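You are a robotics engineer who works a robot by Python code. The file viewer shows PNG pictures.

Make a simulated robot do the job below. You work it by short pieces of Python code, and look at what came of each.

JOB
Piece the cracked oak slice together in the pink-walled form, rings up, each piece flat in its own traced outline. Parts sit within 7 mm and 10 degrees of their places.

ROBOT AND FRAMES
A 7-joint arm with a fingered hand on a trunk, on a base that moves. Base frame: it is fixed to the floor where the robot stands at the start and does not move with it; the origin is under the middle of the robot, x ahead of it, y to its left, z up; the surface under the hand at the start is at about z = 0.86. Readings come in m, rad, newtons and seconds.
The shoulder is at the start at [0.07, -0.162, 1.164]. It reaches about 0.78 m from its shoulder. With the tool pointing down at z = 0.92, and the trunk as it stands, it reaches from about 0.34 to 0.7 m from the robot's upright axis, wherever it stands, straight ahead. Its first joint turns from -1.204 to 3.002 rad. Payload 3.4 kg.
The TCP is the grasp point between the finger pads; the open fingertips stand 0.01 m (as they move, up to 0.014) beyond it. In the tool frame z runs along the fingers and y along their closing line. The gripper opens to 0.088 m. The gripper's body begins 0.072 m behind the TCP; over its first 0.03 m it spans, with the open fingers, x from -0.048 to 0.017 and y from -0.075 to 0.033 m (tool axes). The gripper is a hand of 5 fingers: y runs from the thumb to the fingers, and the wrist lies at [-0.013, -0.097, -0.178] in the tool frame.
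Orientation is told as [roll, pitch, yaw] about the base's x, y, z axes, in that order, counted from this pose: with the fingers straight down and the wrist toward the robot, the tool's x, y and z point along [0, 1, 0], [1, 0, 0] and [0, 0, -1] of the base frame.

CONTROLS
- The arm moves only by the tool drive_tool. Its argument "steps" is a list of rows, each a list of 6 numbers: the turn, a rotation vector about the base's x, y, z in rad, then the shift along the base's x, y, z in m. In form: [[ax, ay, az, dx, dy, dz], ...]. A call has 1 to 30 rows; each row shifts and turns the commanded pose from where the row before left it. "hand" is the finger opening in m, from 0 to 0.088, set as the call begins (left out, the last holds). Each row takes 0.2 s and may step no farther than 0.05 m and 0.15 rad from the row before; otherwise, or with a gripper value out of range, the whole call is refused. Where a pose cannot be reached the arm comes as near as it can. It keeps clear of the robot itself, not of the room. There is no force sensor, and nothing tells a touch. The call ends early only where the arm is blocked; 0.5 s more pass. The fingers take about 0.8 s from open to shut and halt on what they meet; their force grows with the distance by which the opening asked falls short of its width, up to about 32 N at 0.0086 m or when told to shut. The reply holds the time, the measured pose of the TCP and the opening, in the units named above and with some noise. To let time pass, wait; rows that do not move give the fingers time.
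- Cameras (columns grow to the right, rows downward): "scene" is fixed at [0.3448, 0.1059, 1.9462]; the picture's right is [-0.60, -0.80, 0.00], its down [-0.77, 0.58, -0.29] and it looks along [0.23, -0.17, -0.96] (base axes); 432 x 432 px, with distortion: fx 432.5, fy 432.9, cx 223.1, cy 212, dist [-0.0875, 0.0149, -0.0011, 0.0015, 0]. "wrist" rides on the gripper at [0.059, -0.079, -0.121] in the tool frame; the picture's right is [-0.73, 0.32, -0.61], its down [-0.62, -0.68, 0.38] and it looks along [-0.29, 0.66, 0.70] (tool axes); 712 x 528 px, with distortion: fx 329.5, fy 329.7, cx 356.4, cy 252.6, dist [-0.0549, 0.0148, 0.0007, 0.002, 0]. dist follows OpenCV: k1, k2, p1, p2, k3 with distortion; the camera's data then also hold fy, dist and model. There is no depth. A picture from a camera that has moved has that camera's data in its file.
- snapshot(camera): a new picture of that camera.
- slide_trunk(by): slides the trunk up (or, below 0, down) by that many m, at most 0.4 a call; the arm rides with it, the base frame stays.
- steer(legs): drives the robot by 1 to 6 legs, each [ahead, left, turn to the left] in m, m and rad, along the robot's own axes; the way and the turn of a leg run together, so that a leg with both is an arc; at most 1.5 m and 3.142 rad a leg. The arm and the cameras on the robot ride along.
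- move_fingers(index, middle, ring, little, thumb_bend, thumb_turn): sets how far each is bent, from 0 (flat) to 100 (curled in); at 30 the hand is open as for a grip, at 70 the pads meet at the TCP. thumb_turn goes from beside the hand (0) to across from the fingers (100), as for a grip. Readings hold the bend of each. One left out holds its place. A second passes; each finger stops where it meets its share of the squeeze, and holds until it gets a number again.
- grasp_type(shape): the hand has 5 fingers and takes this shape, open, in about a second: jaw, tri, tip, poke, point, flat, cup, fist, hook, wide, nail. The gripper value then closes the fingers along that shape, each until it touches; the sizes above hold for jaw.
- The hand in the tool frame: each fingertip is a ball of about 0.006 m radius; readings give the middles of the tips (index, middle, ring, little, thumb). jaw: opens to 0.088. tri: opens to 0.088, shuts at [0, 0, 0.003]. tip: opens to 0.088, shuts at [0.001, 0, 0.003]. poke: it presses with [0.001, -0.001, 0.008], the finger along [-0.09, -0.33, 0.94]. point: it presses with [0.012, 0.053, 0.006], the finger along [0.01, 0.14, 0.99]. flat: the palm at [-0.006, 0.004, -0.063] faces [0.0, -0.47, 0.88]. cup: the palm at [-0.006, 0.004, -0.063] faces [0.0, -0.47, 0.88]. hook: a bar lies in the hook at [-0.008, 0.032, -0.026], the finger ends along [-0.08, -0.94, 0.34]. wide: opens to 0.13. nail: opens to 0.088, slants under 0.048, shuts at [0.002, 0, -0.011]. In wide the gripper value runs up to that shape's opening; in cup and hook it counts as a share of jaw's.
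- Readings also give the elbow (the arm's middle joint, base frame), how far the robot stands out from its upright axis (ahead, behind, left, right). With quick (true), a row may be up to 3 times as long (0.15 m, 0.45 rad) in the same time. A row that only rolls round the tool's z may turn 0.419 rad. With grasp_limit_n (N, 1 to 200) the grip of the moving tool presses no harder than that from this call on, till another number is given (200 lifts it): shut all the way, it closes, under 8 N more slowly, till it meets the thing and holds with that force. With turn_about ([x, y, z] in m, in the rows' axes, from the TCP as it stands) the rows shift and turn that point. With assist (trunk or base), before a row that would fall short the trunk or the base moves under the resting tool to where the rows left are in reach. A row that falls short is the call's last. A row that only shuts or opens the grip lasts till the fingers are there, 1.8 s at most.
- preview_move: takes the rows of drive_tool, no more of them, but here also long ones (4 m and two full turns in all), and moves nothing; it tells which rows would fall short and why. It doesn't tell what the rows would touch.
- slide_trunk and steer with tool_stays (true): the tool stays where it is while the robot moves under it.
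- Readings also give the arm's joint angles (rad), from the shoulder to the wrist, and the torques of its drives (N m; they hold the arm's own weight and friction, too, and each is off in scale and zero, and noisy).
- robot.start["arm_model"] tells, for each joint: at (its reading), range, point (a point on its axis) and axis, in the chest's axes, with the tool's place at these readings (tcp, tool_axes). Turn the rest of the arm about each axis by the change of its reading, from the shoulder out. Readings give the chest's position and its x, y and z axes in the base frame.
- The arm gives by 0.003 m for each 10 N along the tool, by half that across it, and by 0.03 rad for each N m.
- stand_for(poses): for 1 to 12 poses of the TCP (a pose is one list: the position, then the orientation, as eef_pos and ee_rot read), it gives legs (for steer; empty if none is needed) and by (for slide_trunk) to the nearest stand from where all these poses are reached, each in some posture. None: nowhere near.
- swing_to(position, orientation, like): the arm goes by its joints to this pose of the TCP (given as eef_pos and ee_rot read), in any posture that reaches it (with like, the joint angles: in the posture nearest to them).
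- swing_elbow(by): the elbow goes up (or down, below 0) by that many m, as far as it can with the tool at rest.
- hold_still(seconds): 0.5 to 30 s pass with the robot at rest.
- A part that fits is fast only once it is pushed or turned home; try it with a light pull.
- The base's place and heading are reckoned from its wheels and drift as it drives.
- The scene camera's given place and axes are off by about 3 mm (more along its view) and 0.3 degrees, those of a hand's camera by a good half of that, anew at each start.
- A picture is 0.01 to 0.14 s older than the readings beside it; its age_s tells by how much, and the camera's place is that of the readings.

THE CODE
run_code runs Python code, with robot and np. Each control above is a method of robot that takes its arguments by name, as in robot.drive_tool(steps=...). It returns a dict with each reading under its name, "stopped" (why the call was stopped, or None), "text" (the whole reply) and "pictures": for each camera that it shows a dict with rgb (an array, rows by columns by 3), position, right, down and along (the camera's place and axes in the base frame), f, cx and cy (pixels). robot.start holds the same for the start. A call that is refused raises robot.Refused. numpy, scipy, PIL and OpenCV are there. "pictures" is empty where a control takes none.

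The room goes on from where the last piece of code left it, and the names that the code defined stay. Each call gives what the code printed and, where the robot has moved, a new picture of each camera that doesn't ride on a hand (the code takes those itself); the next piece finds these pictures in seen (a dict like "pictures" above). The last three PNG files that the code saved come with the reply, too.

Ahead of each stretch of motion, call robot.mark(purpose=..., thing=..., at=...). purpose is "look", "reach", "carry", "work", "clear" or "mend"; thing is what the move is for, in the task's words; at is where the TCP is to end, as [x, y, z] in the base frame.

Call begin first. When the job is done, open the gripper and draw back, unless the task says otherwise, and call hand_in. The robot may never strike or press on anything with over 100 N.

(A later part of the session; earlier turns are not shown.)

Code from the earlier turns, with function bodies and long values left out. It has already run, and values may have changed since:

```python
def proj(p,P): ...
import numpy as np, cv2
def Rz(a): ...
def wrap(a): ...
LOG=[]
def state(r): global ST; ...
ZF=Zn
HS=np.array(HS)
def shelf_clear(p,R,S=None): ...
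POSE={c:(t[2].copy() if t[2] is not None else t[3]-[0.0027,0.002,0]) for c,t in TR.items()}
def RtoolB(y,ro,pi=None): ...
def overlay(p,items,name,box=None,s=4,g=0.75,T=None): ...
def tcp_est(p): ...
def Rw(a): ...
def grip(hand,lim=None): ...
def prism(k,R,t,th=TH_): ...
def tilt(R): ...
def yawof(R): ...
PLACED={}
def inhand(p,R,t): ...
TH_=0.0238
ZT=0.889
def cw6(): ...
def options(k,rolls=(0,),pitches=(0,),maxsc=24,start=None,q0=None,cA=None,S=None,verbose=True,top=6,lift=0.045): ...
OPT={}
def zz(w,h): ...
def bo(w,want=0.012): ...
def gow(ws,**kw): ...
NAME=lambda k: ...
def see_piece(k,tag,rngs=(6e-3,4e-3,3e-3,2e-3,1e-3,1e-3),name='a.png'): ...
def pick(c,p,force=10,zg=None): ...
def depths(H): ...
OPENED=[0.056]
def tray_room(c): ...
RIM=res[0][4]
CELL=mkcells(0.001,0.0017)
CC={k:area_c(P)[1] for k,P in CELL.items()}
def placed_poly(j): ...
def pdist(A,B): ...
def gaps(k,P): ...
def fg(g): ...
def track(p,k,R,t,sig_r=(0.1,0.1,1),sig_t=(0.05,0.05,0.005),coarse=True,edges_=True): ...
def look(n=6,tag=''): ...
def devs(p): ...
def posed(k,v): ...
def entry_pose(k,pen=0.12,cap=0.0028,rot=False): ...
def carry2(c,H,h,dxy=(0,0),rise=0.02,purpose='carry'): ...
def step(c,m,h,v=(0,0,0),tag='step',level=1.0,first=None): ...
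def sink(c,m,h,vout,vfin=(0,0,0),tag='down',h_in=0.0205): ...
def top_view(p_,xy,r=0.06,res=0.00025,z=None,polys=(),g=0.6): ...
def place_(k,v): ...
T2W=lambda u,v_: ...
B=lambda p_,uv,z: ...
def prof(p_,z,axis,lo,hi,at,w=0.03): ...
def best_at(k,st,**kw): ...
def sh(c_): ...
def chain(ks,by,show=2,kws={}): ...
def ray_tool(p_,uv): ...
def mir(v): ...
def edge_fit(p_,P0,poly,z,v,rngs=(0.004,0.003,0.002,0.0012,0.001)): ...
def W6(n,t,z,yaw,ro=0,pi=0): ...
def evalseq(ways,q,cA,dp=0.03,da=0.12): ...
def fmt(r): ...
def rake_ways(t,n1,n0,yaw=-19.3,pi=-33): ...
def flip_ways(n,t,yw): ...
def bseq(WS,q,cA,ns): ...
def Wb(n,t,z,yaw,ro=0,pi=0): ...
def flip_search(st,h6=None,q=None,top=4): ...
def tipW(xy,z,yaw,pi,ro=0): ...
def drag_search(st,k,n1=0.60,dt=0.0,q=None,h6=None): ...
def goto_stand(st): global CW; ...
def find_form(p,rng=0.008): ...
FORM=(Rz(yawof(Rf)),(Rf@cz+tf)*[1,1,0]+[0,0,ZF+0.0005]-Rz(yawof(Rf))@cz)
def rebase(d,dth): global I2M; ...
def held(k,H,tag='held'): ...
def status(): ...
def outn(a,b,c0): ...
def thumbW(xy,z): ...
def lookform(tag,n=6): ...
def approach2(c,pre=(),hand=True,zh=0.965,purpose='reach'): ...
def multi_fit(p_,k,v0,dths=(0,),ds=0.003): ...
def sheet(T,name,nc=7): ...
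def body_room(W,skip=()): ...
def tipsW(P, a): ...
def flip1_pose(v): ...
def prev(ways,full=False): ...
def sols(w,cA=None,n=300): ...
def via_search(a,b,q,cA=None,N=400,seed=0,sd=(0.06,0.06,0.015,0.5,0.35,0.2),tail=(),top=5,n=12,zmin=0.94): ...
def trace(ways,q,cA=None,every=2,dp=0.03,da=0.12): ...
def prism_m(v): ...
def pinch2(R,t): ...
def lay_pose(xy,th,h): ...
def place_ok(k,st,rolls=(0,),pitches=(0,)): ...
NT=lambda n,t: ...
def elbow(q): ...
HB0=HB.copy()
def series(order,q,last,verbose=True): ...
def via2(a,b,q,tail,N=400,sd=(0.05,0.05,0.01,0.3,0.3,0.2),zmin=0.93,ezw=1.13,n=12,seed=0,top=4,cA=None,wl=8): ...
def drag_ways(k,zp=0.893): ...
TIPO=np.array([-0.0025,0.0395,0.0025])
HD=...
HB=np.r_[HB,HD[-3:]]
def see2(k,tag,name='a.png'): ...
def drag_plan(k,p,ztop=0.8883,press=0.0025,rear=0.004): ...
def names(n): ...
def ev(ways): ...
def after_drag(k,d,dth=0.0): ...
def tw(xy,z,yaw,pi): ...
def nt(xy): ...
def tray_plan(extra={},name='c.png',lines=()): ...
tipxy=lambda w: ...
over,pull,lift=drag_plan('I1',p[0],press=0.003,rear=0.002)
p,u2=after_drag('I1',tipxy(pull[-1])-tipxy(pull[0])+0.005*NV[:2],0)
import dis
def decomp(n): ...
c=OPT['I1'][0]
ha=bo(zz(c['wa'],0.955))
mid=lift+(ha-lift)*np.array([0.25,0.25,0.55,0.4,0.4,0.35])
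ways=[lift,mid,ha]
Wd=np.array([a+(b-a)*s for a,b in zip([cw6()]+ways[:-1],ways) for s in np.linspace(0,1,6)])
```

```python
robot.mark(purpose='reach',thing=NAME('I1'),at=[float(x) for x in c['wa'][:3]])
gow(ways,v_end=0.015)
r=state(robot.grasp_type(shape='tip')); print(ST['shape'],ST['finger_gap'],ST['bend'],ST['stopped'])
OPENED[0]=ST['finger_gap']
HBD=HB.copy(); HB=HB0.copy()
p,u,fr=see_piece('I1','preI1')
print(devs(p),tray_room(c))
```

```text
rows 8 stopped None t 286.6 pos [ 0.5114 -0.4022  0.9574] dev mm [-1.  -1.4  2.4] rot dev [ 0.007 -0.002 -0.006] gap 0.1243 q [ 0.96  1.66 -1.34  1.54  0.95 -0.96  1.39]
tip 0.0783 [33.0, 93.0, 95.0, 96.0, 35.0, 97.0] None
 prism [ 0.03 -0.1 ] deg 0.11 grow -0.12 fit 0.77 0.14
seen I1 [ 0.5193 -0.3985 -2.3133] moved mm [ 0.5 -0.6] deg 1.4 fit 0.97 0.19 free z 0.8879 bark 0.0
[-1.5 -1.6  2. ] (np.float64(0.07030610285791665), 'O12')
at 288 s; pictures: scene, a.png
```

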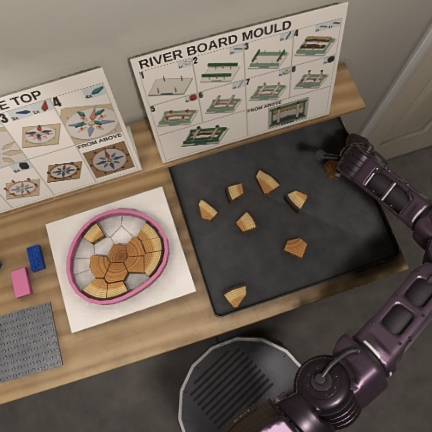

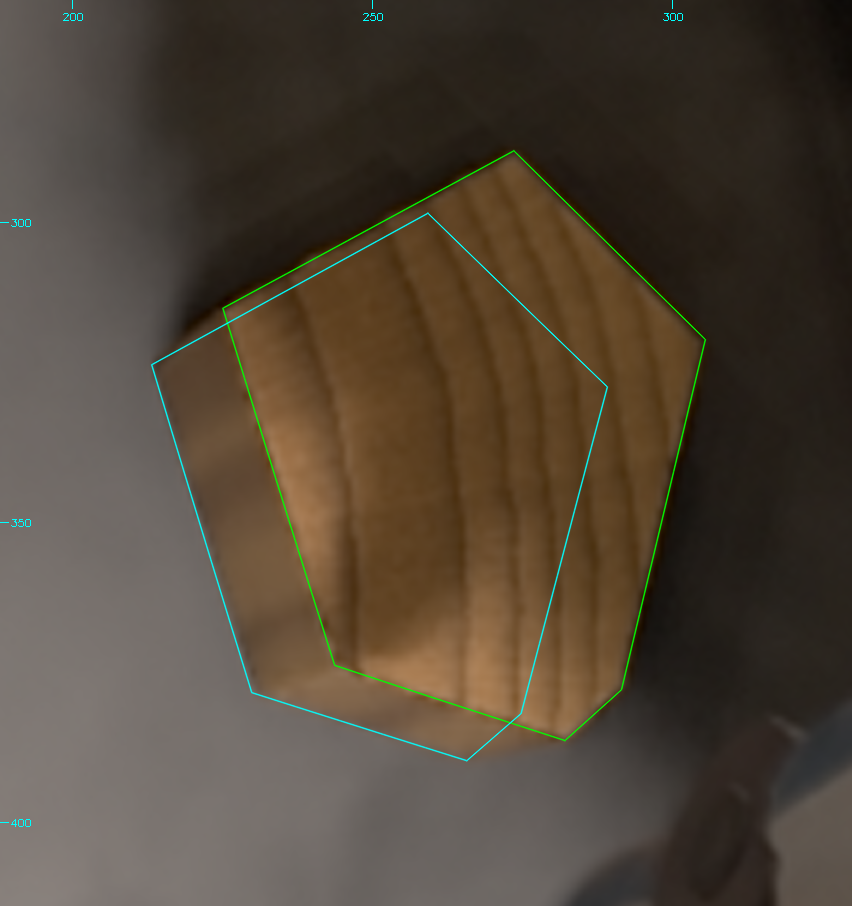

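```python
H=pick(c,p,force=4,d=0.0095)
print(ST['finger_gap'],c['w'],ST['bend'])
v=entry_pose('I1'); print(v, fg(gaps('I1',posed('I1',v))))
for n in ['entry_pose','lower2','step','sink','dip','settle','measure','rehold','held']: decomp(n)
```

```text
rows 5 stopped None t 291.5 pos [ 0.512  -0.4027  0.8827] dev mm [-1.7 -2.3  1.9] rot dev [ 0.005  0.001 -0.008] gap 0.0711 q [ 0.84  1.55 -1.44  1.42  0.85 -0.78  1.53]
grip t 292.9 None gap 0.049 index [-0.0008  0.0372  0.0031] thumb [-0.0001 -0.0225  0.0015] bend [42.0, 93.0, 95.0, 96.0, 53.0, 100.0] pos [0.5121, -0.4026, 0.8829]
 held {'ncc': 0.66, 'nt': 140, 'ne': 34, 'et': 0.233, 'ee': 0.253, 'sd': array([11.13, 12.18,  8.76,  0.18,  0.68,  0.75])} moved mm [3.8 3.3 4.9] deg 1.0 tilt [-0.09  1.15] depth mm [14.1 11.1]
0.049 0.04914994269516808 [42.0, 93.0, 95.0, 96.0, 53.0, 100.0]
 entry I1 [-0.67 -0.53  0.01] {'C': 1.6, 'I6': 1.5, 'O1': 1.5}
[-0.0007 -0.0005  0.    ] {'C': 1.6, 'I6': 1.5, 'O1': 1.5}
## entry_pose ('k', 'pen', 'cap', 'rot') (0.12, 0.0028, False)
MAKE_FUNCTION; SET_FUNCTION_ATTRIBUTE; f=<lam>; r=minimize(f,np.zeros(3),method='Nelder-Mead',options=dict(initial_simplex=np.r_[(np.zeros((1, 3)),np.eye(3))],xatol=0.02,fatol=0.003)); IF_FALSE rot goto L368; goto L370 <np.radians(r.x[2])>; L368:; L370:; v=(r.x[:2]*0.001)[(np.radians(r.x[2]),0)]; print(' entry',k,r.x.round(2),fg(gaps(k,posed(k,v)))); return v
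## lower2 ('c', 'm', 'off', 'h', 'fin', 'tag') (0.002, (0, 0), 'down')
k=c['k']; MAKE_FUNCTION; SET_FUNCTION_ATTRIBUTE; W=<lam>; w0=W(0.027,off); w1=W((h+0.003),off); w2_=W(h,fin); gow([w0,w1,w2_],v0=0.004,v_end=0.004,acc=0.004,blend=0.001); m=measure(k,m[5],(tag+k),coarse=False); showm(k,m); now_gaps(k,m); return m
## step ('c', 'm', 'h', 'v', 'tag', 'level', 'first') ((0, 0, 0), 'step', 1.0, None)
k=c['k']; U=corr(k,m[1],m[2],m[3],m[4],h,m[0],np.array(v[:2]),level); pn=U0; an=U1; w=np.r_[(pn,an)]; s0=cw6(); print(' move mm',((w-s0)[:3]*1000.0).round(1),'deg',np.degrees((w-s0)[3:]).round(1)); IF_NONE first goto L388; goto L390 <[zz(w,(s0[2]-first))]>; L388:; L390:; [zz(w,(s0[2]-first))](([]+[w]),v0=0.004,v_end=0.004,acc=0.003,blend=0.001); m=measure(k,m[5],(tag+k),coarse=False); showm(k,m); now_gaps(k,m); print(' dev',devs(m[0]),'depth',depths(m[5]).round(1)); return m
## sink ('c', 'm', 'h', 'vout', 'vfin', 'tag', 'h_in') ((0, 0, 0), 'down', 0.0205)
k=c['k']; MAKE_FUNCTION; SET_FUNCTION_ATTRIBUTE; W=<lam>; s0=cw6(); w0=zz(W(0.025,vout),s0[2]); w1=W(max(h_in,h),vout); w2_=W(h,vfin); print(' move mm',((w0-s0)[:3]*1000.0).round(1),((w2_-s0)[:3]*1000.0).round(1),'deg',np.degrees((w2_-s0)[3:]).round(1)); seq=[w0,zz(w0,(w0[2]-0.0008))]; n=max(1,int(np.ceil(((seq[-1][2]-w1[2])/0.0035)))); IF_FALSE (h bool(<) (h_in-0.002)) goto L688; seq=(seq+=[w1]); n=int(np.ceil(((w1[2]-w2_[2])/0.0065))); L632:; for in range(n); i=it; append (w1+(((w2_-w1)*(i+1))/n)); goto L632 <range(n)>; L672:; range(n); i=i; seq=(seq+=[]); goto L750 <(k,m)>; L688:; seq=(seq+=[zz(w1,((seq[-1][2]+w2_[2])/2)),w2_]); L750:; rowsw(seq); m=measure(k,m[5],(tag+k),coarse=False); showm(k,m); now_gaps(k,m); print(' dev',devs(m[0]),'depth',depths(m[5]).round(1),ST['bend']); return m; (k,m); i=?; RERAISE
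## dip ('c', 'm', 'vin', 'h', 'tag') (0.0262, 'dip')
k=c['k']; U=corr(k,m[1],m[2],m[3],m[4],h,m[0],np.array(vin[:2])); pn=U0; an=U1; w=np.r_[(pn,an)]; s0=cw6(); dz=(s0[2]-w[2]); print(' move mm',((w-s0)[:3]*1000.0).round(1),'deg',np.degrees((w-s0)[3:]).round(1)); rowsw([zz(w,(s0[2]-(0.15*dz))),zz(w,(s0[2]-(0.5*dz))),w]); m=measure(k,m[5],(tag+k),coarse=False); showm(k,m); now_gaps(k,m); print(' dev',devs(m[0]),'depth',depths(m[5]).round(1),ST['bend']); return m
## settle ('k', 'm', 'tag') ('open',)
p=look(6,(tag+k)); PLACED[k]=None; U=track_form(p,m[3],m[4]); Rf=U0; tf=U1; fi=U2; U=form_joint(p,Rf,tf,skip=(k)); Rf=U0; tf=U1; cu=U2; inf=U3; upd_placed(cu,inf); p['F']=(Rf,tf); p['placed']=list(PLACED); l=(m[3].T@(m[2]-m[4])); refit(p,k,np.r_[(l[:2],yawof((m[3].T@m[1])))],Rf,tf); return p
## measure ('k', 'H', 'tag', 'n') (6,)
p=look(n,tag); U=track_form(p); Rf=U0; tf=U1; fi=U2; CALL_INTRINSIC_1; DICT_MERGE; CALL_FUNCTION_EX; U=kw; R=U0; t=U1; info=U2; H2=inhand(p,R,t); U=form_joint(p,Rf,tf,held=(k,R,t),skip=(k)); Rf=U0; tf=U1; cu=U2; inf=U3; upd_placed(cu,inf); p['F']=(Rf,tf); p['placed']=list(PLACED); p['piece']=(k,R,t); L274:; for in ('ncc', 'nt', 'ne', 'et', 'ee'); a=it; MAP_ADD; goto L274 <info[a]>; L292:; info[a]; a=('ncc', 'nt', 'ne', 'et', 'ee'); a({},a,'slip',((H2[1]-H[1])*1000.0).round(2),rv((H2[0]@H[0].T))); vs_cell(k,R,t,Rf,tf); return (p,R,t,Rf,tf,H2); print; a={}; RERAISE
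## rehold ('k',) None
p=LOG[-1]; v=POSE[k]; U=track(p,k,Rz(v[2]),np.r_[(v[:2],ZT)],sig_r=(0.02, 0.02, 1),sig_t=(0.05, 0.05, 0.002)); R=U0; t=U1; info=U2; H=inhand(p,R,t); print(info,((t-np.r_[(v[:2],ZT)])*1000.0).round(1),np.degrees(wrap((yawof(R)-v[2]))),tilt(R),depths(H).round(1)); overlay(p,prism(k,R,t),'b.png',s=5,g=0.65); return H
## held ('k', 'H', 'tag') ('held',)
p=look(5,(tag+k)); CALL_INTRINSIC_1; CALL_FUNCTION_EX; U=[p,k]+outhand(p,H); R=U0; t=U1; info=U2; H2=inhand(p,R,t); L128:; for in ('ncc', 'nt', 'ne', 'et', 'ee'); a=it; MAP_ADD; goto L128 <info[a]>; L146:; info[a]; a=('ncc', 'nt', 'ne', 'et', 'ee'); a({},a,'slip',((H2[1]-H[1])*1000.0).round(2),rv((H2[0]@H[0].T)),'tilt',tilt(R),'depth',depths(H2).round(1)); overlay(p,prism(k,R,t),'b.png',s=5,g=0.65); return H2; print; a=track; RERAISE
at 293 s; pictures: scene, b.png
```

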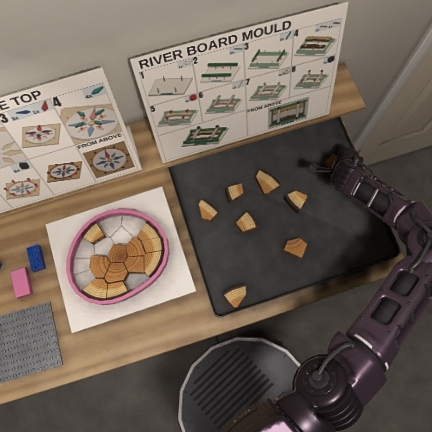

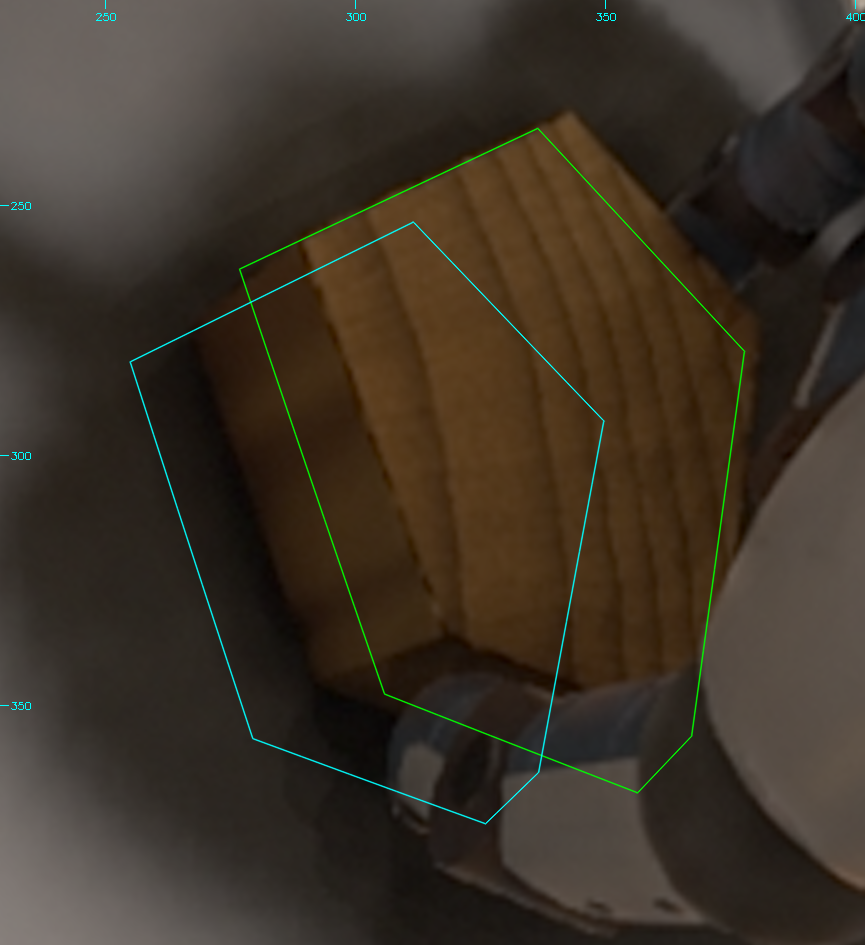

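```python
p=look(8,'closedI1b')
print(ST['fingertips'],ST['bend'],ST['finger_gap'])
print((CELL['I1']-CC['I1']).round(4))
v0=POSE['I1'].copy()
uv=proj(p,prism('I1',Rz(v0[2]),np.r_[v0[:2],ZT])[0][0]); print(uv)
a=c['wa_'][3]
v1=v0.copy(); v1[:2]+=0.007*np.array([np.cos(a),np.sin(a)])
R,t,info=track(p,'I1',Rz(v1[2]),np.r_[v1[:2],ZT],sig_r=(0.02,0.02,1),sig_t=(0.05,0.05,0.002))
H=inhand(p,R,t); print(info,(t-np.r_[v0[:2],ZT])*1e3,np.degrees(wrap(yawof(R)-v0[2])),tilt(R),depths(H))
overlay(p,prism('I1',R,t),'b.png',s=5,g=0.55)
```

```text
[[-0.0008, 0.0372, 0.0031], [-0.0067, -0.0026, -0.0398], [-0.0206, -0.0061, -0.0458], [-0.0309, -0.007, -0.0522], [-0.0001, -0.0225, 0.0015]] [42.0, 93.0, 95.0, 96.0, 53.0, 100.0] 0.049
[[ 0.019  -0.022 ]
 [ 0.0228  0.0159]
 [-0.0033  0.0302]
 [-0.0288  0.005 ]
 [-0.0105 -0.0248]
 [ 0.0137 -0.0277]]
[[368.3423 362.1397]
 [378.6142 287.741 ]
 [339.4715 244.3688]
 [283.0337 271.2008]
 [310.1515 353.3286]
 [358.0348 372.9762]]
{'ncc': 0.94, 'nt': 267, 'ne': 60, 'et': 0.038, 'ee': 0.189, 'sd': array([5.04, 5.53, 4.92, 0.08, 0.37, 0.41])} [ 5.0102 -6.383   0.6136] 0.731638500585943 [0.45 0.34] [9.1468 7.1832]
at 293 s; pictures: b.png
```

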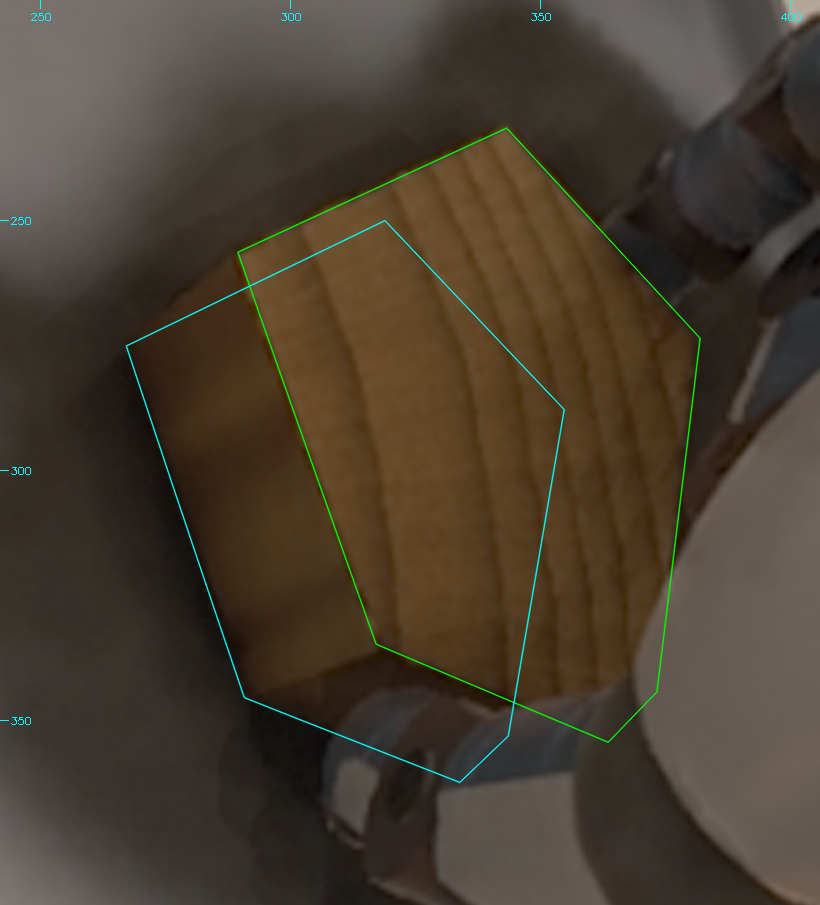

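```python
for q in LOG:
    if q['tag'].startswith(('closed','pre','open')) and 'r' in q and q['r'].get('shape')=='tip':
        r_=q['r']; print(q['tag'].ljust(12),r_['time'],r_['finger_gap'],r_['bend'],r_['fingertips'][0],r_['fingertips'][4],r_['fingertips'][1])
```

```text
preC         10.0 0.0854 [31.0, 93.0, 95.0, 96.0, 30.0, 97.0] [0.0, 0.0477, 0.0017] [0.0004, -0.0502, 0.0008] [-0.008, -0.0025, -0.0398]
closedC      13.9 0.0394 [53.0, 95.0, 97.0, 97.0, 51.0, 100.0] [0.0008, 0.0237, 0.0031] [0.0002, -0.0283, 0.0028] [-0.0071, -0.0033, -0.0416]
openC        19.9 0.0576 [44.0, 93.0, 97.0, 97.0, 44.0, 99.0] [0.001, 0.0344, 0.0041] [0.0005, -0.0348, 0.0033] [-0.0069, -0.003, -0.0397]
preI2        25.9 0.0659 [40.0, 93.0, 95.0, 96.0, 41.0, 99.0] [0.001, 0.039, 0.0049] [-0.0001, -0.0385, 0.0023] [-0.0069, -0.003, -0.0397]
closedI2     29.0 0.0429 [49.0, 97.0, 98.0, 99.0, 50.0, 100.0] [0.0006, 0.0284, 0.0041] [-0.0007, -0.029, 0.0028] [-0.0078, -0.0025, -0.0441]
preI4        39.0 0.0542 [45.0, 93.0, 95.0, 96.0, 45.0, 100.0] [0.0001, 0.0334, 0.0023] [-0.0001, -0.0342, 0.003] [-0.0074, -0.0026, -0.0396]
closedI4     41.7 0.0338 [55.0, 95.0, 97.0, 97.0, 53.0, 100.0] [-0.0003, 0.0217, 0.0028] [0.0003, -0.0246, 0.0033] [-0.0062, -0.0026, -0.042]
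openI4       51.5 0.0492 [47.0, 93.0, 97.0, 97.0, 47.0, 100.0] [-0.0002, 0.0307, 0.0025] [-0.0006, -0.0312, 0.0031] [-0.0063, -0.0027, -0.0397]
preI5        58.8 0.0637 [41.0, 93.0, 95.0, 96.0, 40.0, 100.0] [0.0, 0.0364, 0.0033] [-0.0001, -0.038, 0.0026] [-0.0063, -0.0027, -0.0397]
closedI5     61.8 0.0424 [52.0, 97.0, 98.0, 99.0, 49.0, 100.0] [-0.0005, 0.0249, 0.0035] [0.0005, -0.0307, 0.0032] [-0.0072, -0.0029, -0.0455]
closedI5     72.0 0.0434 [50.0, 95.0, 97.0, 97.0, 49.0, 100.0] [-0.0003, 0.0277, 0.0043] [-0.0002, -0.0288, 0.003] [-0.0066, -0.0029, -0.0416]
openI5       75.3 0.0591 [43.0, 93.0, 96.0, 97.0, 43.0, 100.0] [0.0004, 0.0349, 0.003] [0.0005, -0.0363, 0.0029] [-0.0072, -0.0027, -0.0402]
preC2        77.4 0.0545 [45.0, 93.0, 95.0, 96.0, 45.0, 100.0] [-0.0005, 0.0326, 0.0028] [0.0004, -0.034, 0.0021] [-0.0072, -0.0027, -0.0402]
closedC      79.6 0.0404 [52.0, 96.0, 97.0, 99.0, 50.0, 100.0] [-0.0004, 0.0258, 0.0031] [0.0001, -0.0268, 0.0024] [-0.0065, -0.0035, -0.0439]
openC        82.8 0.0535 [45.0, 93.0, 96.0, 97.0, 46.0, 100.0] [-0.0005, 0.033, 0.0039] [0.0011, -0.0332, 0.0022] [-0.0076, -0.0031, -0.0401]
preI42       86.3 0.0533 [45.0, 93.0, 95.0, 96.0, 46.0, 100.0] [-0.0005, 0.033, 0.0039] [0.0011, -0.0332, 0.0022] [-0.0076, -0.0031, -0.0401]
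closedI4     88.5 0.0342 [55.0, 95.0, 97.0, 98.0, 52.0, 100.0] [-0.0002, 0.0217, 0.0038] [-0.0007, -0.0248, 0.0016] [-0.0068, -0.0032, -0.0427]
openI4       91.6 0.049 [47.0, 93.0, 96.0, 97.0, 49.0, 100.0] [0.0002, 0.0299, 0.0036] [0.0004, -0.0306, 0.0015] [-0.0072, -0.0027, -0.0401]
preI6        96.5 0.0687 [38.0, 93.0, 95.0, 96.0, 39.0, 100.0] [0.0005, 0.0404, 0.0046] [-0.0002, -0.0413, 0.0015] [-0.0072, -0.0027, -0.0401]
closedI6     99.7 0.0507 [47.0, 97.0, 98.0, 99.0, 48.0, 100.0] [-0.0006, 0.0315, 0.0038] [-0.0002, -0.0311, 0.0038] [-0.0066, -0.002, -0.0451]
openI6       108.0 0.0667 [40.0, 94.0, 96.0, 97.0, 39.0, 100.0] [-0.0002, 0.0377, 0.0039] [-0.0002, -0.0391, 0.0035] [-0.0073, -0.0038, -0.0406]
preI3        113.1 0.0668 [40.0, 93.0, 95.0, 96.0, 39.0, 100.0] [-0.0002, 0.0377, 0.0039] [-0.0002, -0.0391, 0.0035] [-0.0073, -0.0038, -0.0406]
closedI3     116.0 0.0353 [53.0, 95.0, 97.0, 98.0, 53.0, 100.0] [-0.0006, 0.0232, 0.0048] [0.0003, -0.0252, 0.0037] [-0.0066, -0.0039, -0.0417]
openI3       124.0 0.0554 [46.0, 93.0, 97.0, 98.0, 46.0, 100.0] [-0.0002, 0.0306, 0.0045] [0.0003, -0.0331, 0.0032] [-0.0062, -0.0033, -0.0403]
preO9        127.1 0.0693 [39.0, 93.0, 95.0, 96.0, 39.0, 100.0] [-0.0006, 0.0388, 0.004] [0.0001, -0.0396, 0.0027] [-0.0062, -0.0033, -0.0403]
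closedO9     131.9 0.046 [52.0, 95.0, 96.0, 98.0, 46.0, 100.0] [0.0003, 0.0255, 0.0031] [0.0001, -0.0324, 0.0028] [-0.0073, -0.0025, -0.0423]
openO9       141.4 0.059 [42.0, 93.0, 96.0, 98.0, 41.0, 100.0] [-0.0009, 0.0371, 0.0033] [0.0003, -0.0382, 0.0028] [-0.0067, -0.0028, -0.0401]
preO5        144.9 0.059 [42.0, 93.0, 95.0, 97.0, 41.0, 100.0] [-0.0009, 0.0371, 0.0033] [0.0003, -0.0382, 0.0028] [-0.0065, -0.0024, -0.0392]
closedO5     148.7 0.0325 [57.0, 95.0, 97.0, 98.0, 55.0, 100.0] [0.0011, 0.0206, 0.0037] [0.0004, -0.0224, 0.0021] [-0.0069, -0.0032, -0.0434]
openO5       157.9 0.0435 [50.0, 93.0, 96.0, 97.0, 50.0, 100.0] [0.0, 0.0267, 0.0035] [-0.0003, -0.029, 0.0025] [-0.0068, -0.0027, -0.0404]
preO6        162.8 0.0576 [43.0, 93.0, 95.0, 96.0, 43.0, 100.0] [0.0002, 0.0347, 0.0033] [0.0003, -0.036, 0.002] [-0.0068, -0.0027, -0.0404]
closedO6     165.7 0.0382 [53.0, 95.0, 96.0, 98.0, 52.0, 100.0] [0.0001, 0.0244, 0.0033] [-0.0002, -0.0273, 0.0036] [-0.007, -0.0029, -0.0418]
openO6       171.6 0.0566 [45.0, 93.0, 96.0, 97.0, 44.0, 100.0] [-0.0001, 0.0331, 0.0043] [-0.0002, -0.0345, 0.0025] [-0.0069, -0.003, -0.0394]
preO8        175.8 0.0564 [45.0, 93.0, 95.0, 96.0, 44.0, 100.0] [-0.0001, 0.0331, 0.0043] [-0.0002, -0.0345, 0.0025] [-0.0069, -0.003, -0.0394]
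closedO8     179.2 0.0306 [56.0, 97.0, 98.0, 99.0, 54.0, 100.0] [0.0001, 0.0202, 0.0038] [0.0003, -0.0239, 0.0023] [-0.0068, -0.0031, -0.0438]
openO8       187.6 0.0487 [48.0, 93.0, 96.0, 97.0, 48.0, 100.0] [-0.0008, 0.03, 0.0042] [0.0001, -0.0304, 0.0033] [-0.0075, -0.0024, -0.0393]
preO4        192.6 0.065 [41.0, 93.0, 95.0, 96.0, 40.0, 99.0] [-0.0006, 0.0365, 0.004] [-0.0007, -0.0387, 0.0029] [-0.0075, -0.0024, -0.0393]
closedO4     195.5 0.0418 [51.0, 95.0, 97.0, 98.0, 50.0, 100.0] [0.0003, 0.0263, 0.0029] [-0.0002, -0.0297, 0.0017] [-0.0067, -0.0032, -0.042]
openO4       203.8 0.0609 [43.0, 93.0, 96.0, 97.0, 41.0, 100.0] [-0.0002, 0.0349, 0.0041] [-0.0003, -0.0361, 0.0024] [-0.0072, -0.0032, -0.0402]
preO1        211.3 0.0605 [43.0, 93.0, 95.0, 96.0, 41.0, 100.0] [-0.0002, 0.0349, 0.0041] [-0.0003, -0.0361, 0.0024] [-0.0072, -0.0032, -0.0402]
closedO1     214.4 0.0344 [55.0, 95.0, 96.0, 97.0, 52.0, 100.0] [-0.0005, 0.0226, 0.004] [0.0005, -0.0268, 0.0033] [-0.0067, -0.0032, -0.042]
openO1       222.9 0.0526 [46.0, 93.0, 97.0, 97.0, 47.0, 100.0] [0.0002, 0.0324, 0.004] [-0.0006, -0.0325, 0.0027] [-0.0078, -0.0027, -0.04]
closedI2m    231.9 0.0449 [48.0, 96.0, 98.0, 99.0, 50.0, 100.0] [-0.0001, 0.0294, 0.0027] [-0.0002, -0.028, 0.0015] [-0.0087, -0.0028, -0.0439]
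closedI2s    245.9 0.0453 [57.0, 96.0, 98.0, 99.0, 43.0, 99.0] [0.0001, 0.0199, 0.0033] [0.0, -0.0383, 0.0033] [-0.008, -0.0031, -0.0441]
preI1        287.5 0.0783 [33.0, 93.0, 95.0, 96.0, 35.0, 97.0] [0.0001, 0.046, 0.0035] [0.0014, -0.0505, 0.001] [-0.008, -0.0031, -0.0386]
closedI1     292.9 0.049 [42.0, 93.0, 95.0, 96.0, 53.0, 100.0] [-0.0008, 0.0372, 0.0031] [-0.0001, -0.0225, 0.0015] [-0.0067, -0.0026, -0.0398]
closedI1b    292.9 0.049 [42.0, 93.0, 95.0, 96.0, 53.0, 100.0] [-0.0008, 0.0372, 0.0031] [-0.0001, -0.0225, 0.0015] [-0.0067, -0.0026, -0.0398]
at 293 s; pictures: none, as the robot has not moved
```

```python
decomp('grip')
grip(0.0,4.2)
H=held('I1',H)
```

```text
## grip ('hand', 'lim') (None,)
IF_NOT_NONE lim goto L12; goto L18 <{}>; L12:; L18:; a={'grasp_limit_n',lim}; BUILD_CONST_KEY_MAP; DICT_MERGE; CALL_FUNCTION_EX; r=('steps', 'hand')(a); ft=np.array(r['fingertips']); print('grip t',r['time'],r['stopped'],'gap',r['finger_gap'],'index',ft[0],'thumb',ft[4],'bend',r['bend'],'pos',r['eef_pos']); return r
grip t 293.5 None gap 0.0463 index [0.     0.0353 0.0027] thumb [-0.0002 -0.0222  0.0016] bend [43.0, 97.0, 98.0, 99.0, 55.0, 100.0] pos [0.5121, -0.4026, 0.8828]
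 piece {'ncc': 0.95, 'nt': 268, 'ne': 59, 'et': 0.041, 'ee': 0.211} slip [-0.09 -0.11  0.2 ] [-0.33 -0.1  -0.12] tilt [0.37 0.67] depth [8.7 6.9]
at 294 s; pictures: scene, b.png
```

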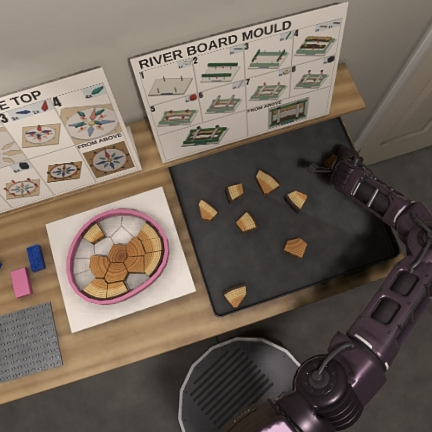

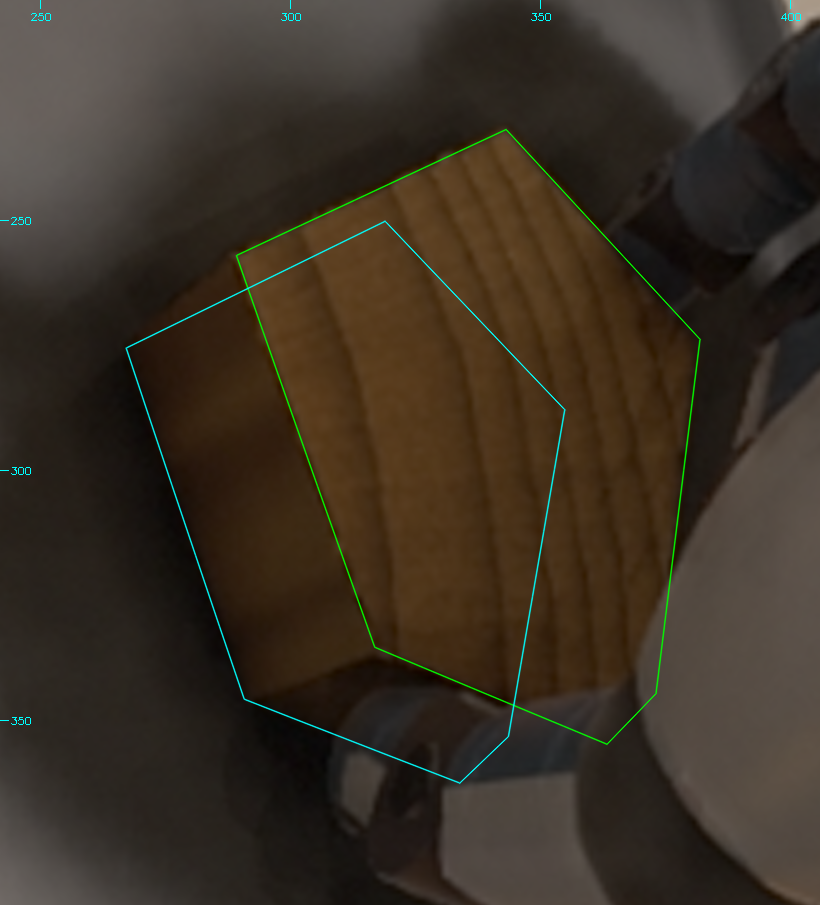

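```python
v=entry_pose('I1')
m=carry2(c,H,0.032,v[:2]+np.array([-0.0005,-0.0003]))
```

```text
entry I1 [-0.67 -0.53  0.01] {'C': 1.6, 'I6': 1.5, 'O1': 1.5}
rows 23 stopped None t 298.5 pos [0.7098 0.1977 0.9299] dev mm [-1.5 -0.9  3. ] rot dev [ 0.003  0.005 -0.004] gap 0.0467 q [ 1.23  0.36 -1.3   0.96  1.64 -1.   -0.7 ]
 joint nl 37 nr 126 med e 0.09 shift [1.9  2.22 0.99] rot [0.09 0.19 0.2 ] vs lines [ 0.13  0.08 -0.08]
   {'I5': ((0.0, 0.1, 0.0), (0.99, 285)), 'C': ((0.1, 0.1, 0.1), (0.99, 248)), 'I4': ((0.1, 0.0, -0.1), (0.99, 221)), 'I6': ((0.0, 0.1, -0.0), (0.99, 284)), 'I3': ((0.1, -0.0, 0.0), (0.99, 236)), 'O9': ((-0.1, 0.1, 0.2), (0.99, 345)), 'O5': ((0.1, 0.1, -0.1), (0.98, 41)), 'O8': ((0.1, 0.1, 0.0), (0.99, 225))} unused {'O6': (0.87, 14), 'O4': (0.96, 13), 'O1': (0.83, 7)}
 piece {'ncc': 0.97, 'nt': 272, 'ne': 60, 'et': 0.032, 'ee': 0.277} slip [ 2.1  -0.21  1.41] [ 0.75 -7.69  1.26]
 piece vs cell mm [-2.5  -1.7  31.12] deg [-3.08 -6.88 -1.46]
 gap 0.0467 depth [9.4 7.5] dev [ 0.5 -1.2  2.6]
 gaps now {'C': 0.8, 'I6': 3.8, 'O1': -0.1}
at 298 s; pictures: scene, c.png
```

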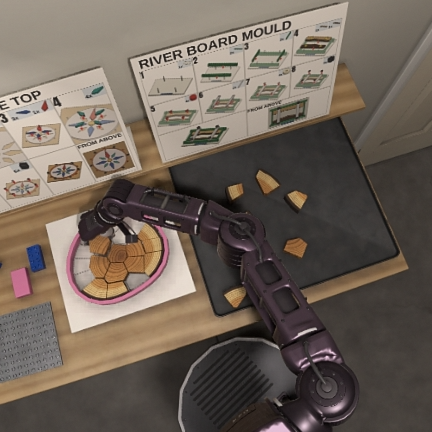

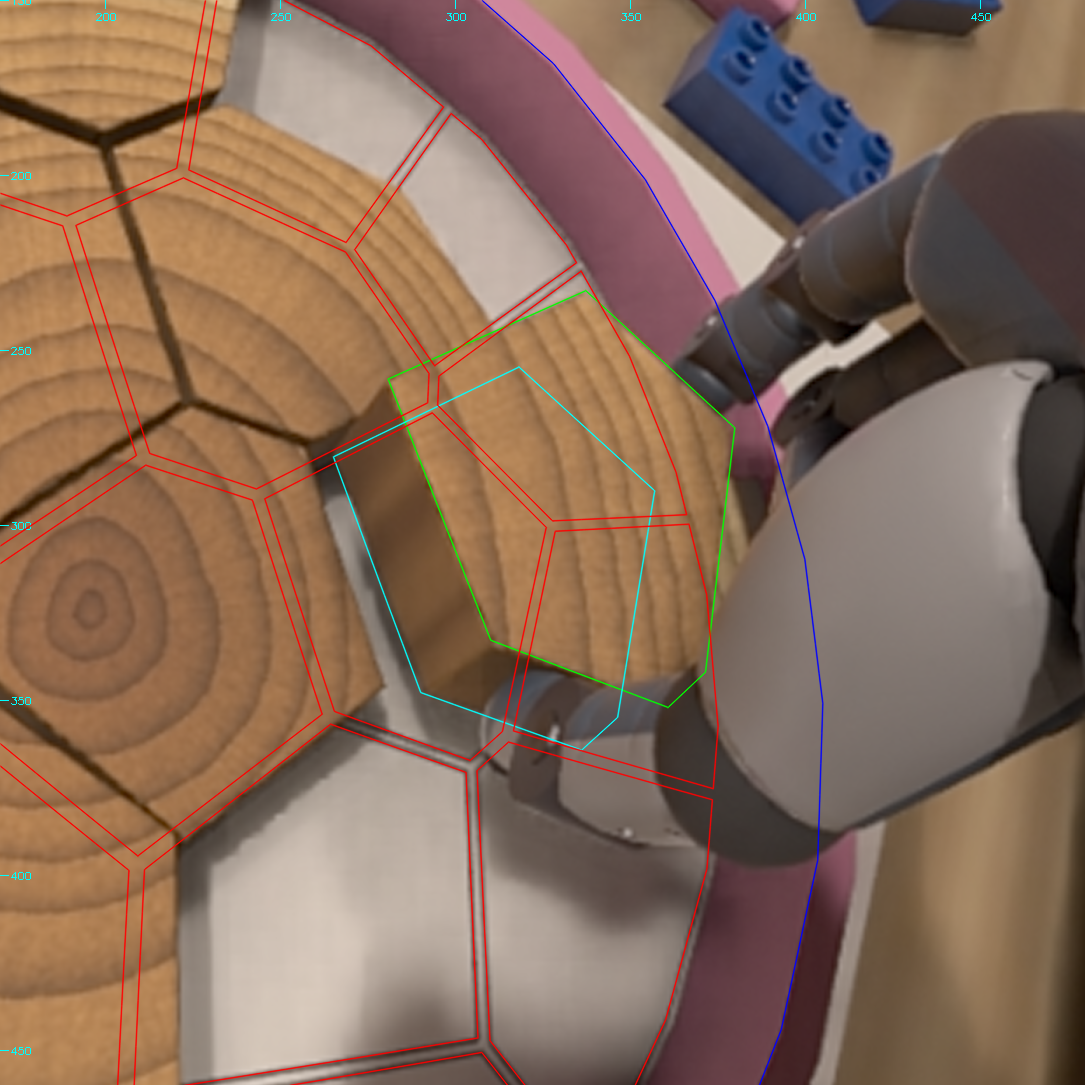

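```python
v=entry_pose('I1')
m=step(c,m,0.027,v+np.array([-0.0002,0.0001,0]))
```

```text
entry I1 [-0.65 -0.47 -0.  ] {'C': 1.6, 'I6': 1.5, 'O1': 1.5}
 move mm [ 1.3  1.8 -5.7] deg [ 1.5  7.5 -0.7]
rows 6 stopped None t 300.3 pos [0.7117 0.1995 0.9237] dev mm [-0.9 -0.9  2.5] rot dev [-0.    -0.    -0.006] gap 0.0467 q [ 1.24  0.25 -1.23  0.66  1.77 -1.14 -0.9 ]
 joint nl 36 nr 131 med e 0.09 shift [2.83 2.06 0.58] rot [0.08 0.26 0.13] vs lines [ 0.15  0.06 -0.11]
   {'I5': ((0.0, 0.1, 0.0), (0.99, 285)), 'C': ((0.1, 0.1, 0.0), (0.99, 248)), 'I4': ((0.1, 0.0, -0.0), (0.99, 224)), 'I6': ((0.0, 0.1, -0.0), (0.99, 269)), 'I3': ((0.1, 0.0, -0.0), (0.99, 236)), 'O9': ((-0.0, 0.1, 0.1), (0.99, 345)), 'O5': ((0.1, 0.1, -0.1), (0.98, 34)), 'O8': ((0.0, 0.1, 0.0), (1.0, 225))} unused {'O6': (0.83, 15), 'O4': (0.94, 6), 'O1': (0.5, 11)}
 piece {'ncc': 0.98, 'nt': 272, 'ne': 60, 'et': 0.027, 'ee': 0.211} slip [-0.11  0.26  0.4 ] [-0.34 -0.4  -0.19]
 piece vs cell mm [-0.82 -0.13 26.25] deg [ 0.18 -0.69  0.2 ]
 gaps now {'C': 1.9, 'I6': 1.4, 'O1': 1.4}
 dev [ 1.5 -1.4  1.8] depth [9.3 7. ]
at 300 s; pictures: scene, c.png
```

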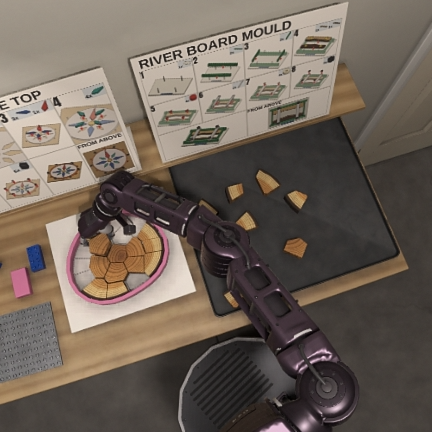

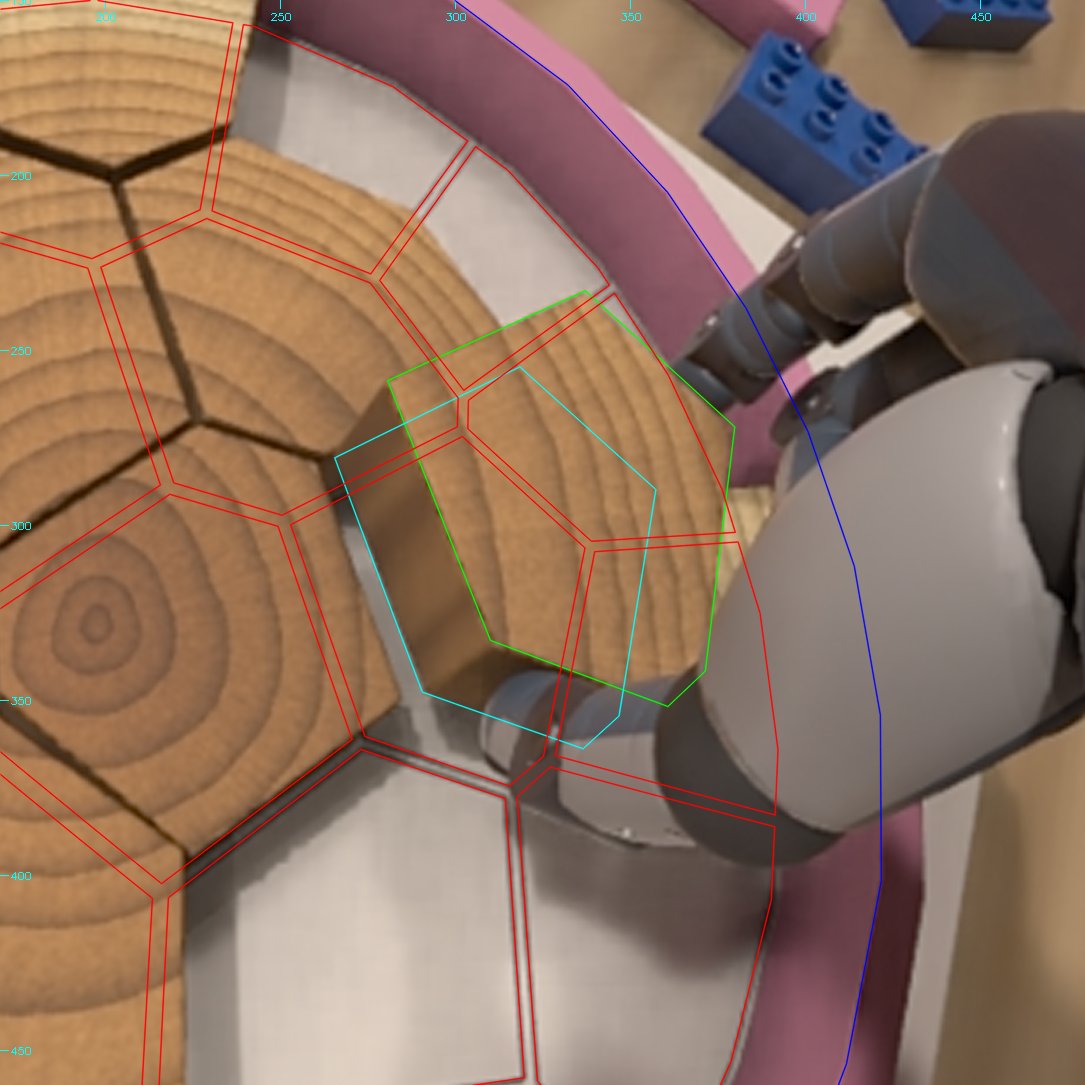

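```python
decomp('tcp_form'); decomp('pdist'); decomp('placed_poly')
def pt_poly(x,P):
    a=P;b=np.roll(P,-1,0);e=b-a
    s=np.clip(((x-a)*e).sum(1)/(e*e).sum(1),0,1)
    d=np.linalg.norm(a+s[:,None]*e-x,axis=1).min()
    import matplotlib.path as mp
    return d
def inside(x,P):
    import cv2
    return cv2.pointPolygonTest((P*1e4).astype(np.float32).reshape(-1,1,2),(float(x[0]*1e4),float(x[1]*1e4)),True)*1e-4
def finger_room(m,ys=None):
    p_=m[0]; xt,Rt=tcp_est(p_); Rf,tf=m[3],m[4]
    ft=np.array(ST['fingertips'])
    pts={'index':ft[0],'thumb':ft[4]}
    for y in (ys or []):
        pts['index%d'%(y*1e3)]=np.array([0,y,0.0035]); pts['thumb%d'%(y*1e3)]=np.array([0,-y,0.003])
    for nm,x in pts.items():
        for up,rad in ((0,0.0064),(0.02,0.010)):
            X=Rf.T@(xt+Rt@(x+[0,np.sign(x[1])*0.3*up,-up])-tf)
            d={j:-inside(X[:2],placed_poly(j))-rad for j in PLACED if PLACED[j] is not None}
            j=min(d,key=d.get)
            print(nm,up,(X*1e3).round(1),j,round(d[j]*1e3,1),'wall',round((inside(X[:2],RIM[:,:2])-rad)*1e3,1),end=' | ')
        print()
finger_room(m,[0.040])
print(RIM.shape, m[4], FORM[1], CC['I1'])
```

```text
## tcp_form ('p',) None
CALL_INTRINSIC_1; CALL_FUNCTION_EX; return incam([p]+p['F'])
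## pdist ('A', 'B') None
MAKE_FUNCTION; sep=<lam>; return max(sep(A,B),sep(B,A))
## placed_poly ('j',) None
U=PLACED[j]; R_=U0; t_=U1; return (((CELL[j]-CC[j])@R2(yawof(R_)).T)+t_[:2])
index 0 [720.7 231.  919.4] O1 2.9 wall 32.4 | index 0.02 [725.3 235.7 939.2] O1 1.0 wall 22.4 | 
thumb 0 [702.9 176.1 921.3] C 7.1 wall 58.6 | thumb 0.02 [703.8 169.4 941.1] C 8.2 wall 52.2 | 
index40 0 [721.8 235.4 919.6] O1 5.6 wall 29.2 | index40 0.02 [726.4 240.1 939.4] O1 4.7 wall 19.2 | 
thumb40 0 [697.  159.3 919.9] C 13.6 wall 56.6 | thumb40 0.02 [697.9 152.6 939.7] C 15.1 wall 47.9 | 
(26, 2) [-0.0007  0.0017  0.0034] [0.0028 0.0001 0.0005] [0.7041 0.2081]
at 300 s; pictures: none, as the robot has not moved
```

```python
vv=np.array([-0.0007,-0.0004,0])
m=sink(c,m,0.0018,vv,vv)
```

```text
move mm [ 0.  -0.3  0. ] [ -0.1  -0.3 -24.5] deg [-0.2  0.6  0.4]
rows 6 stopped None t 302.0 pos [0.7113 0.1977 0.8978] dev mm [-1.2 -2.4  1.1] gap 0.0463 q [ 1.21  0.18 -1.2   0.51  1.78 -1.14 -1.01]
 joint nl 31 nr 116 med e 0.09 shift [1.49 0.88 0.77] rot [0.   0.14 0.14] vs lines [ 0.07  0.09 -0.09]
   {'I5': ((0.0, 0.1, -0.0), (0.99, 285)), 'C': ((0.0, 0.0, 0.0), (0.99, 199)), 'I4': ((0.0, -0.0, -0.0), (0.99, 209)), 'I6': ((0.0, 0.1, 0.0), (0.99, 305)), 'I3': ((0.0, -0.0, -0.0), (0.99, 236)), 'O9': ((0.0, 0.1, 0.0), (0.99, 345)), 'O8': ((0.0, 0.1, -0.0), (0.99, 225))} unused {'O5': (0.94, 18), 'O6': (0.84, 2), 'O1': (0.49, 4)}
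 piece {'ncc': 0.98, 'nt': 271, 'ne': 60, 'et': 0.03, 'ee': 0.177} slip [ 0.07 -0.1   0.11] [-0.   -0.37  0.2 ]
 piece vs cell mm [-1.14 -1.    1.08] deg [-0.15 -0.08 -0.07]
 gaps now {'C': 0.8, 'I6': 1.7, 'O1': 1.8}
 dev [-0.3 -3.   1.4] depth [9.2 7.3] [43.0, 98.0, 100.0, 100.0, 55.0, 100.0]
at 302 s; pictures: scene, c.png
```

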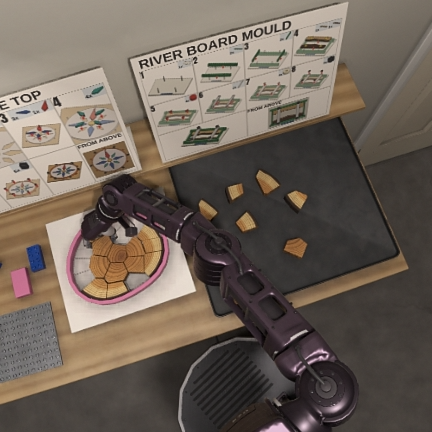

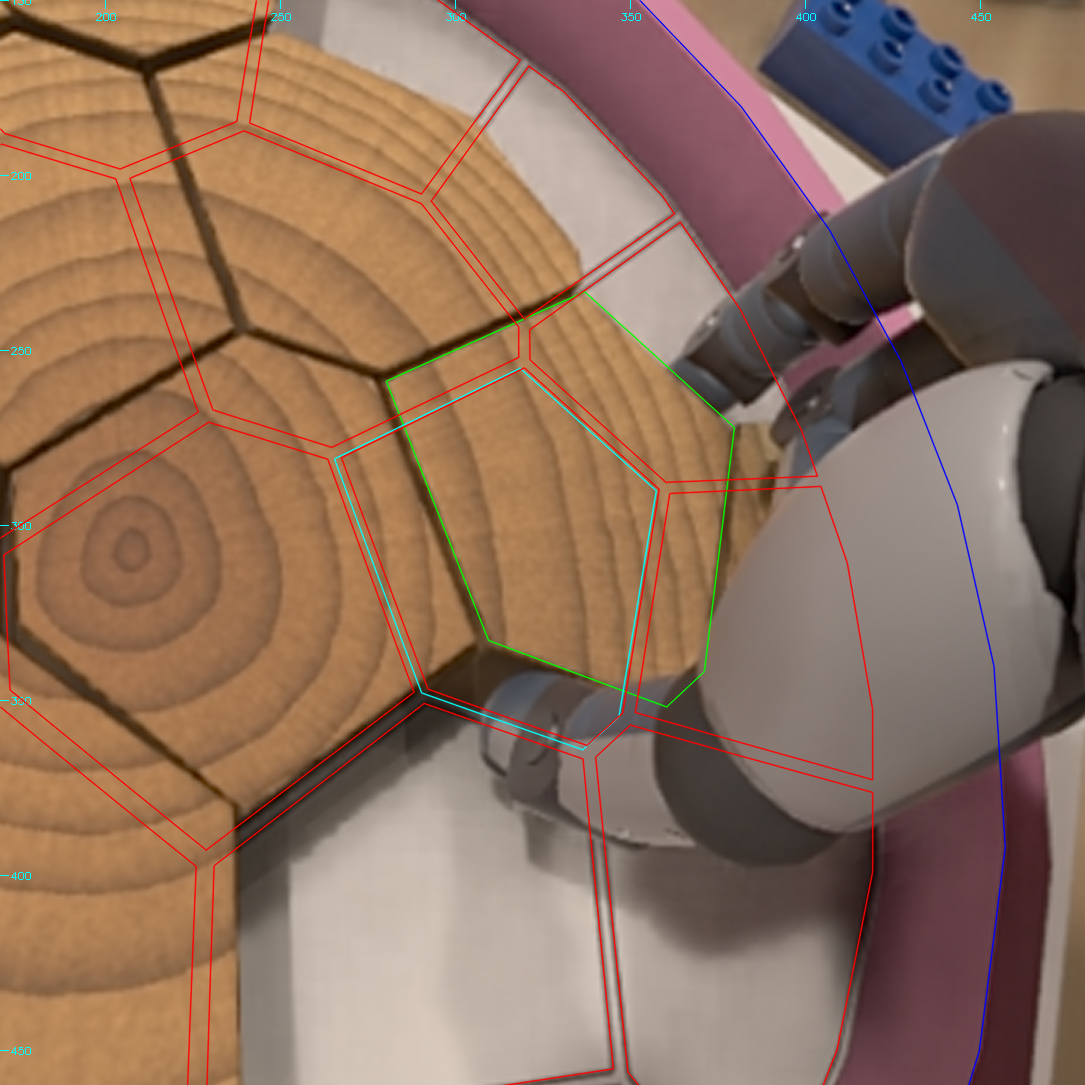

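```python
for off in [(-0.0011,-0.001),(-0.0006,-0.0001)]:
    PLACED['I1']=(np.eye(3),np.r_[CC['I1']+off,ZF+TH_])
    for k in ['I2','O12','O2']: entry_pose(k)
del PLACED['I1']
print(PLACED['C'])
for k in ['I2','O3','O2','O12','O11','O10','O7']:
    print(k,[j for j in CELL if j!=k and pdist(CELL[k],CELL[j])<0.004])
```

```text
entry I2 [ 2.21 -2.2  -0.  ] {'C': 5.5, 'I1': 2.8, 'I3': 2.8}
 entry O12 [-0.84  1.3  -0.01] {'I1': 4.1, 'I6': 1.5, 'O1': 1.5, 'W': 1.4}
 entry O2 [-0.89 -0.87  0.  ] {'I1': 2.1, 'O1': 3.9, 'W': 2.1}
 entry I2 [ 2.   -1.21 -0.  ] {'C': 4.7, 'I1': 2.8, 'I3': 2.8}
 entry O12 [-0.84  1.3  -0.01] {'I1': 3.1, 'I6': 1.5, 'O1': 1.5, 'W': 1.4}
 entry O2 [-1.   -0.8  -0.02] {'I1': 2.2, 'O1': 3.9, 'W': 2.2}
(array([[ 1.    , -0.0067,  0.    ],
       [ 0.0067,  1.    ,  0.    ],
       [ 0.    ,  0.    ,  1.    ]]), array([0.6641, 0.1868, 0.9018]))
I2 ['C', 'I1', 'I3', 'O2', 'O3']
O3 ['I2', 'I3', 'O2', 'O4']
O2 ['I1', 'I2', 'O1', 'O3']
O12 ['I1', 'I6', 'O1', 'O11']
O11 ['I6', 'O10', 'O12']
O10 ['I6', 'O9', 'O11']
O7 ['I4', 'I5', 'O6', 'O8']
at 302 s; pictures: none, as the robot has not moved
```

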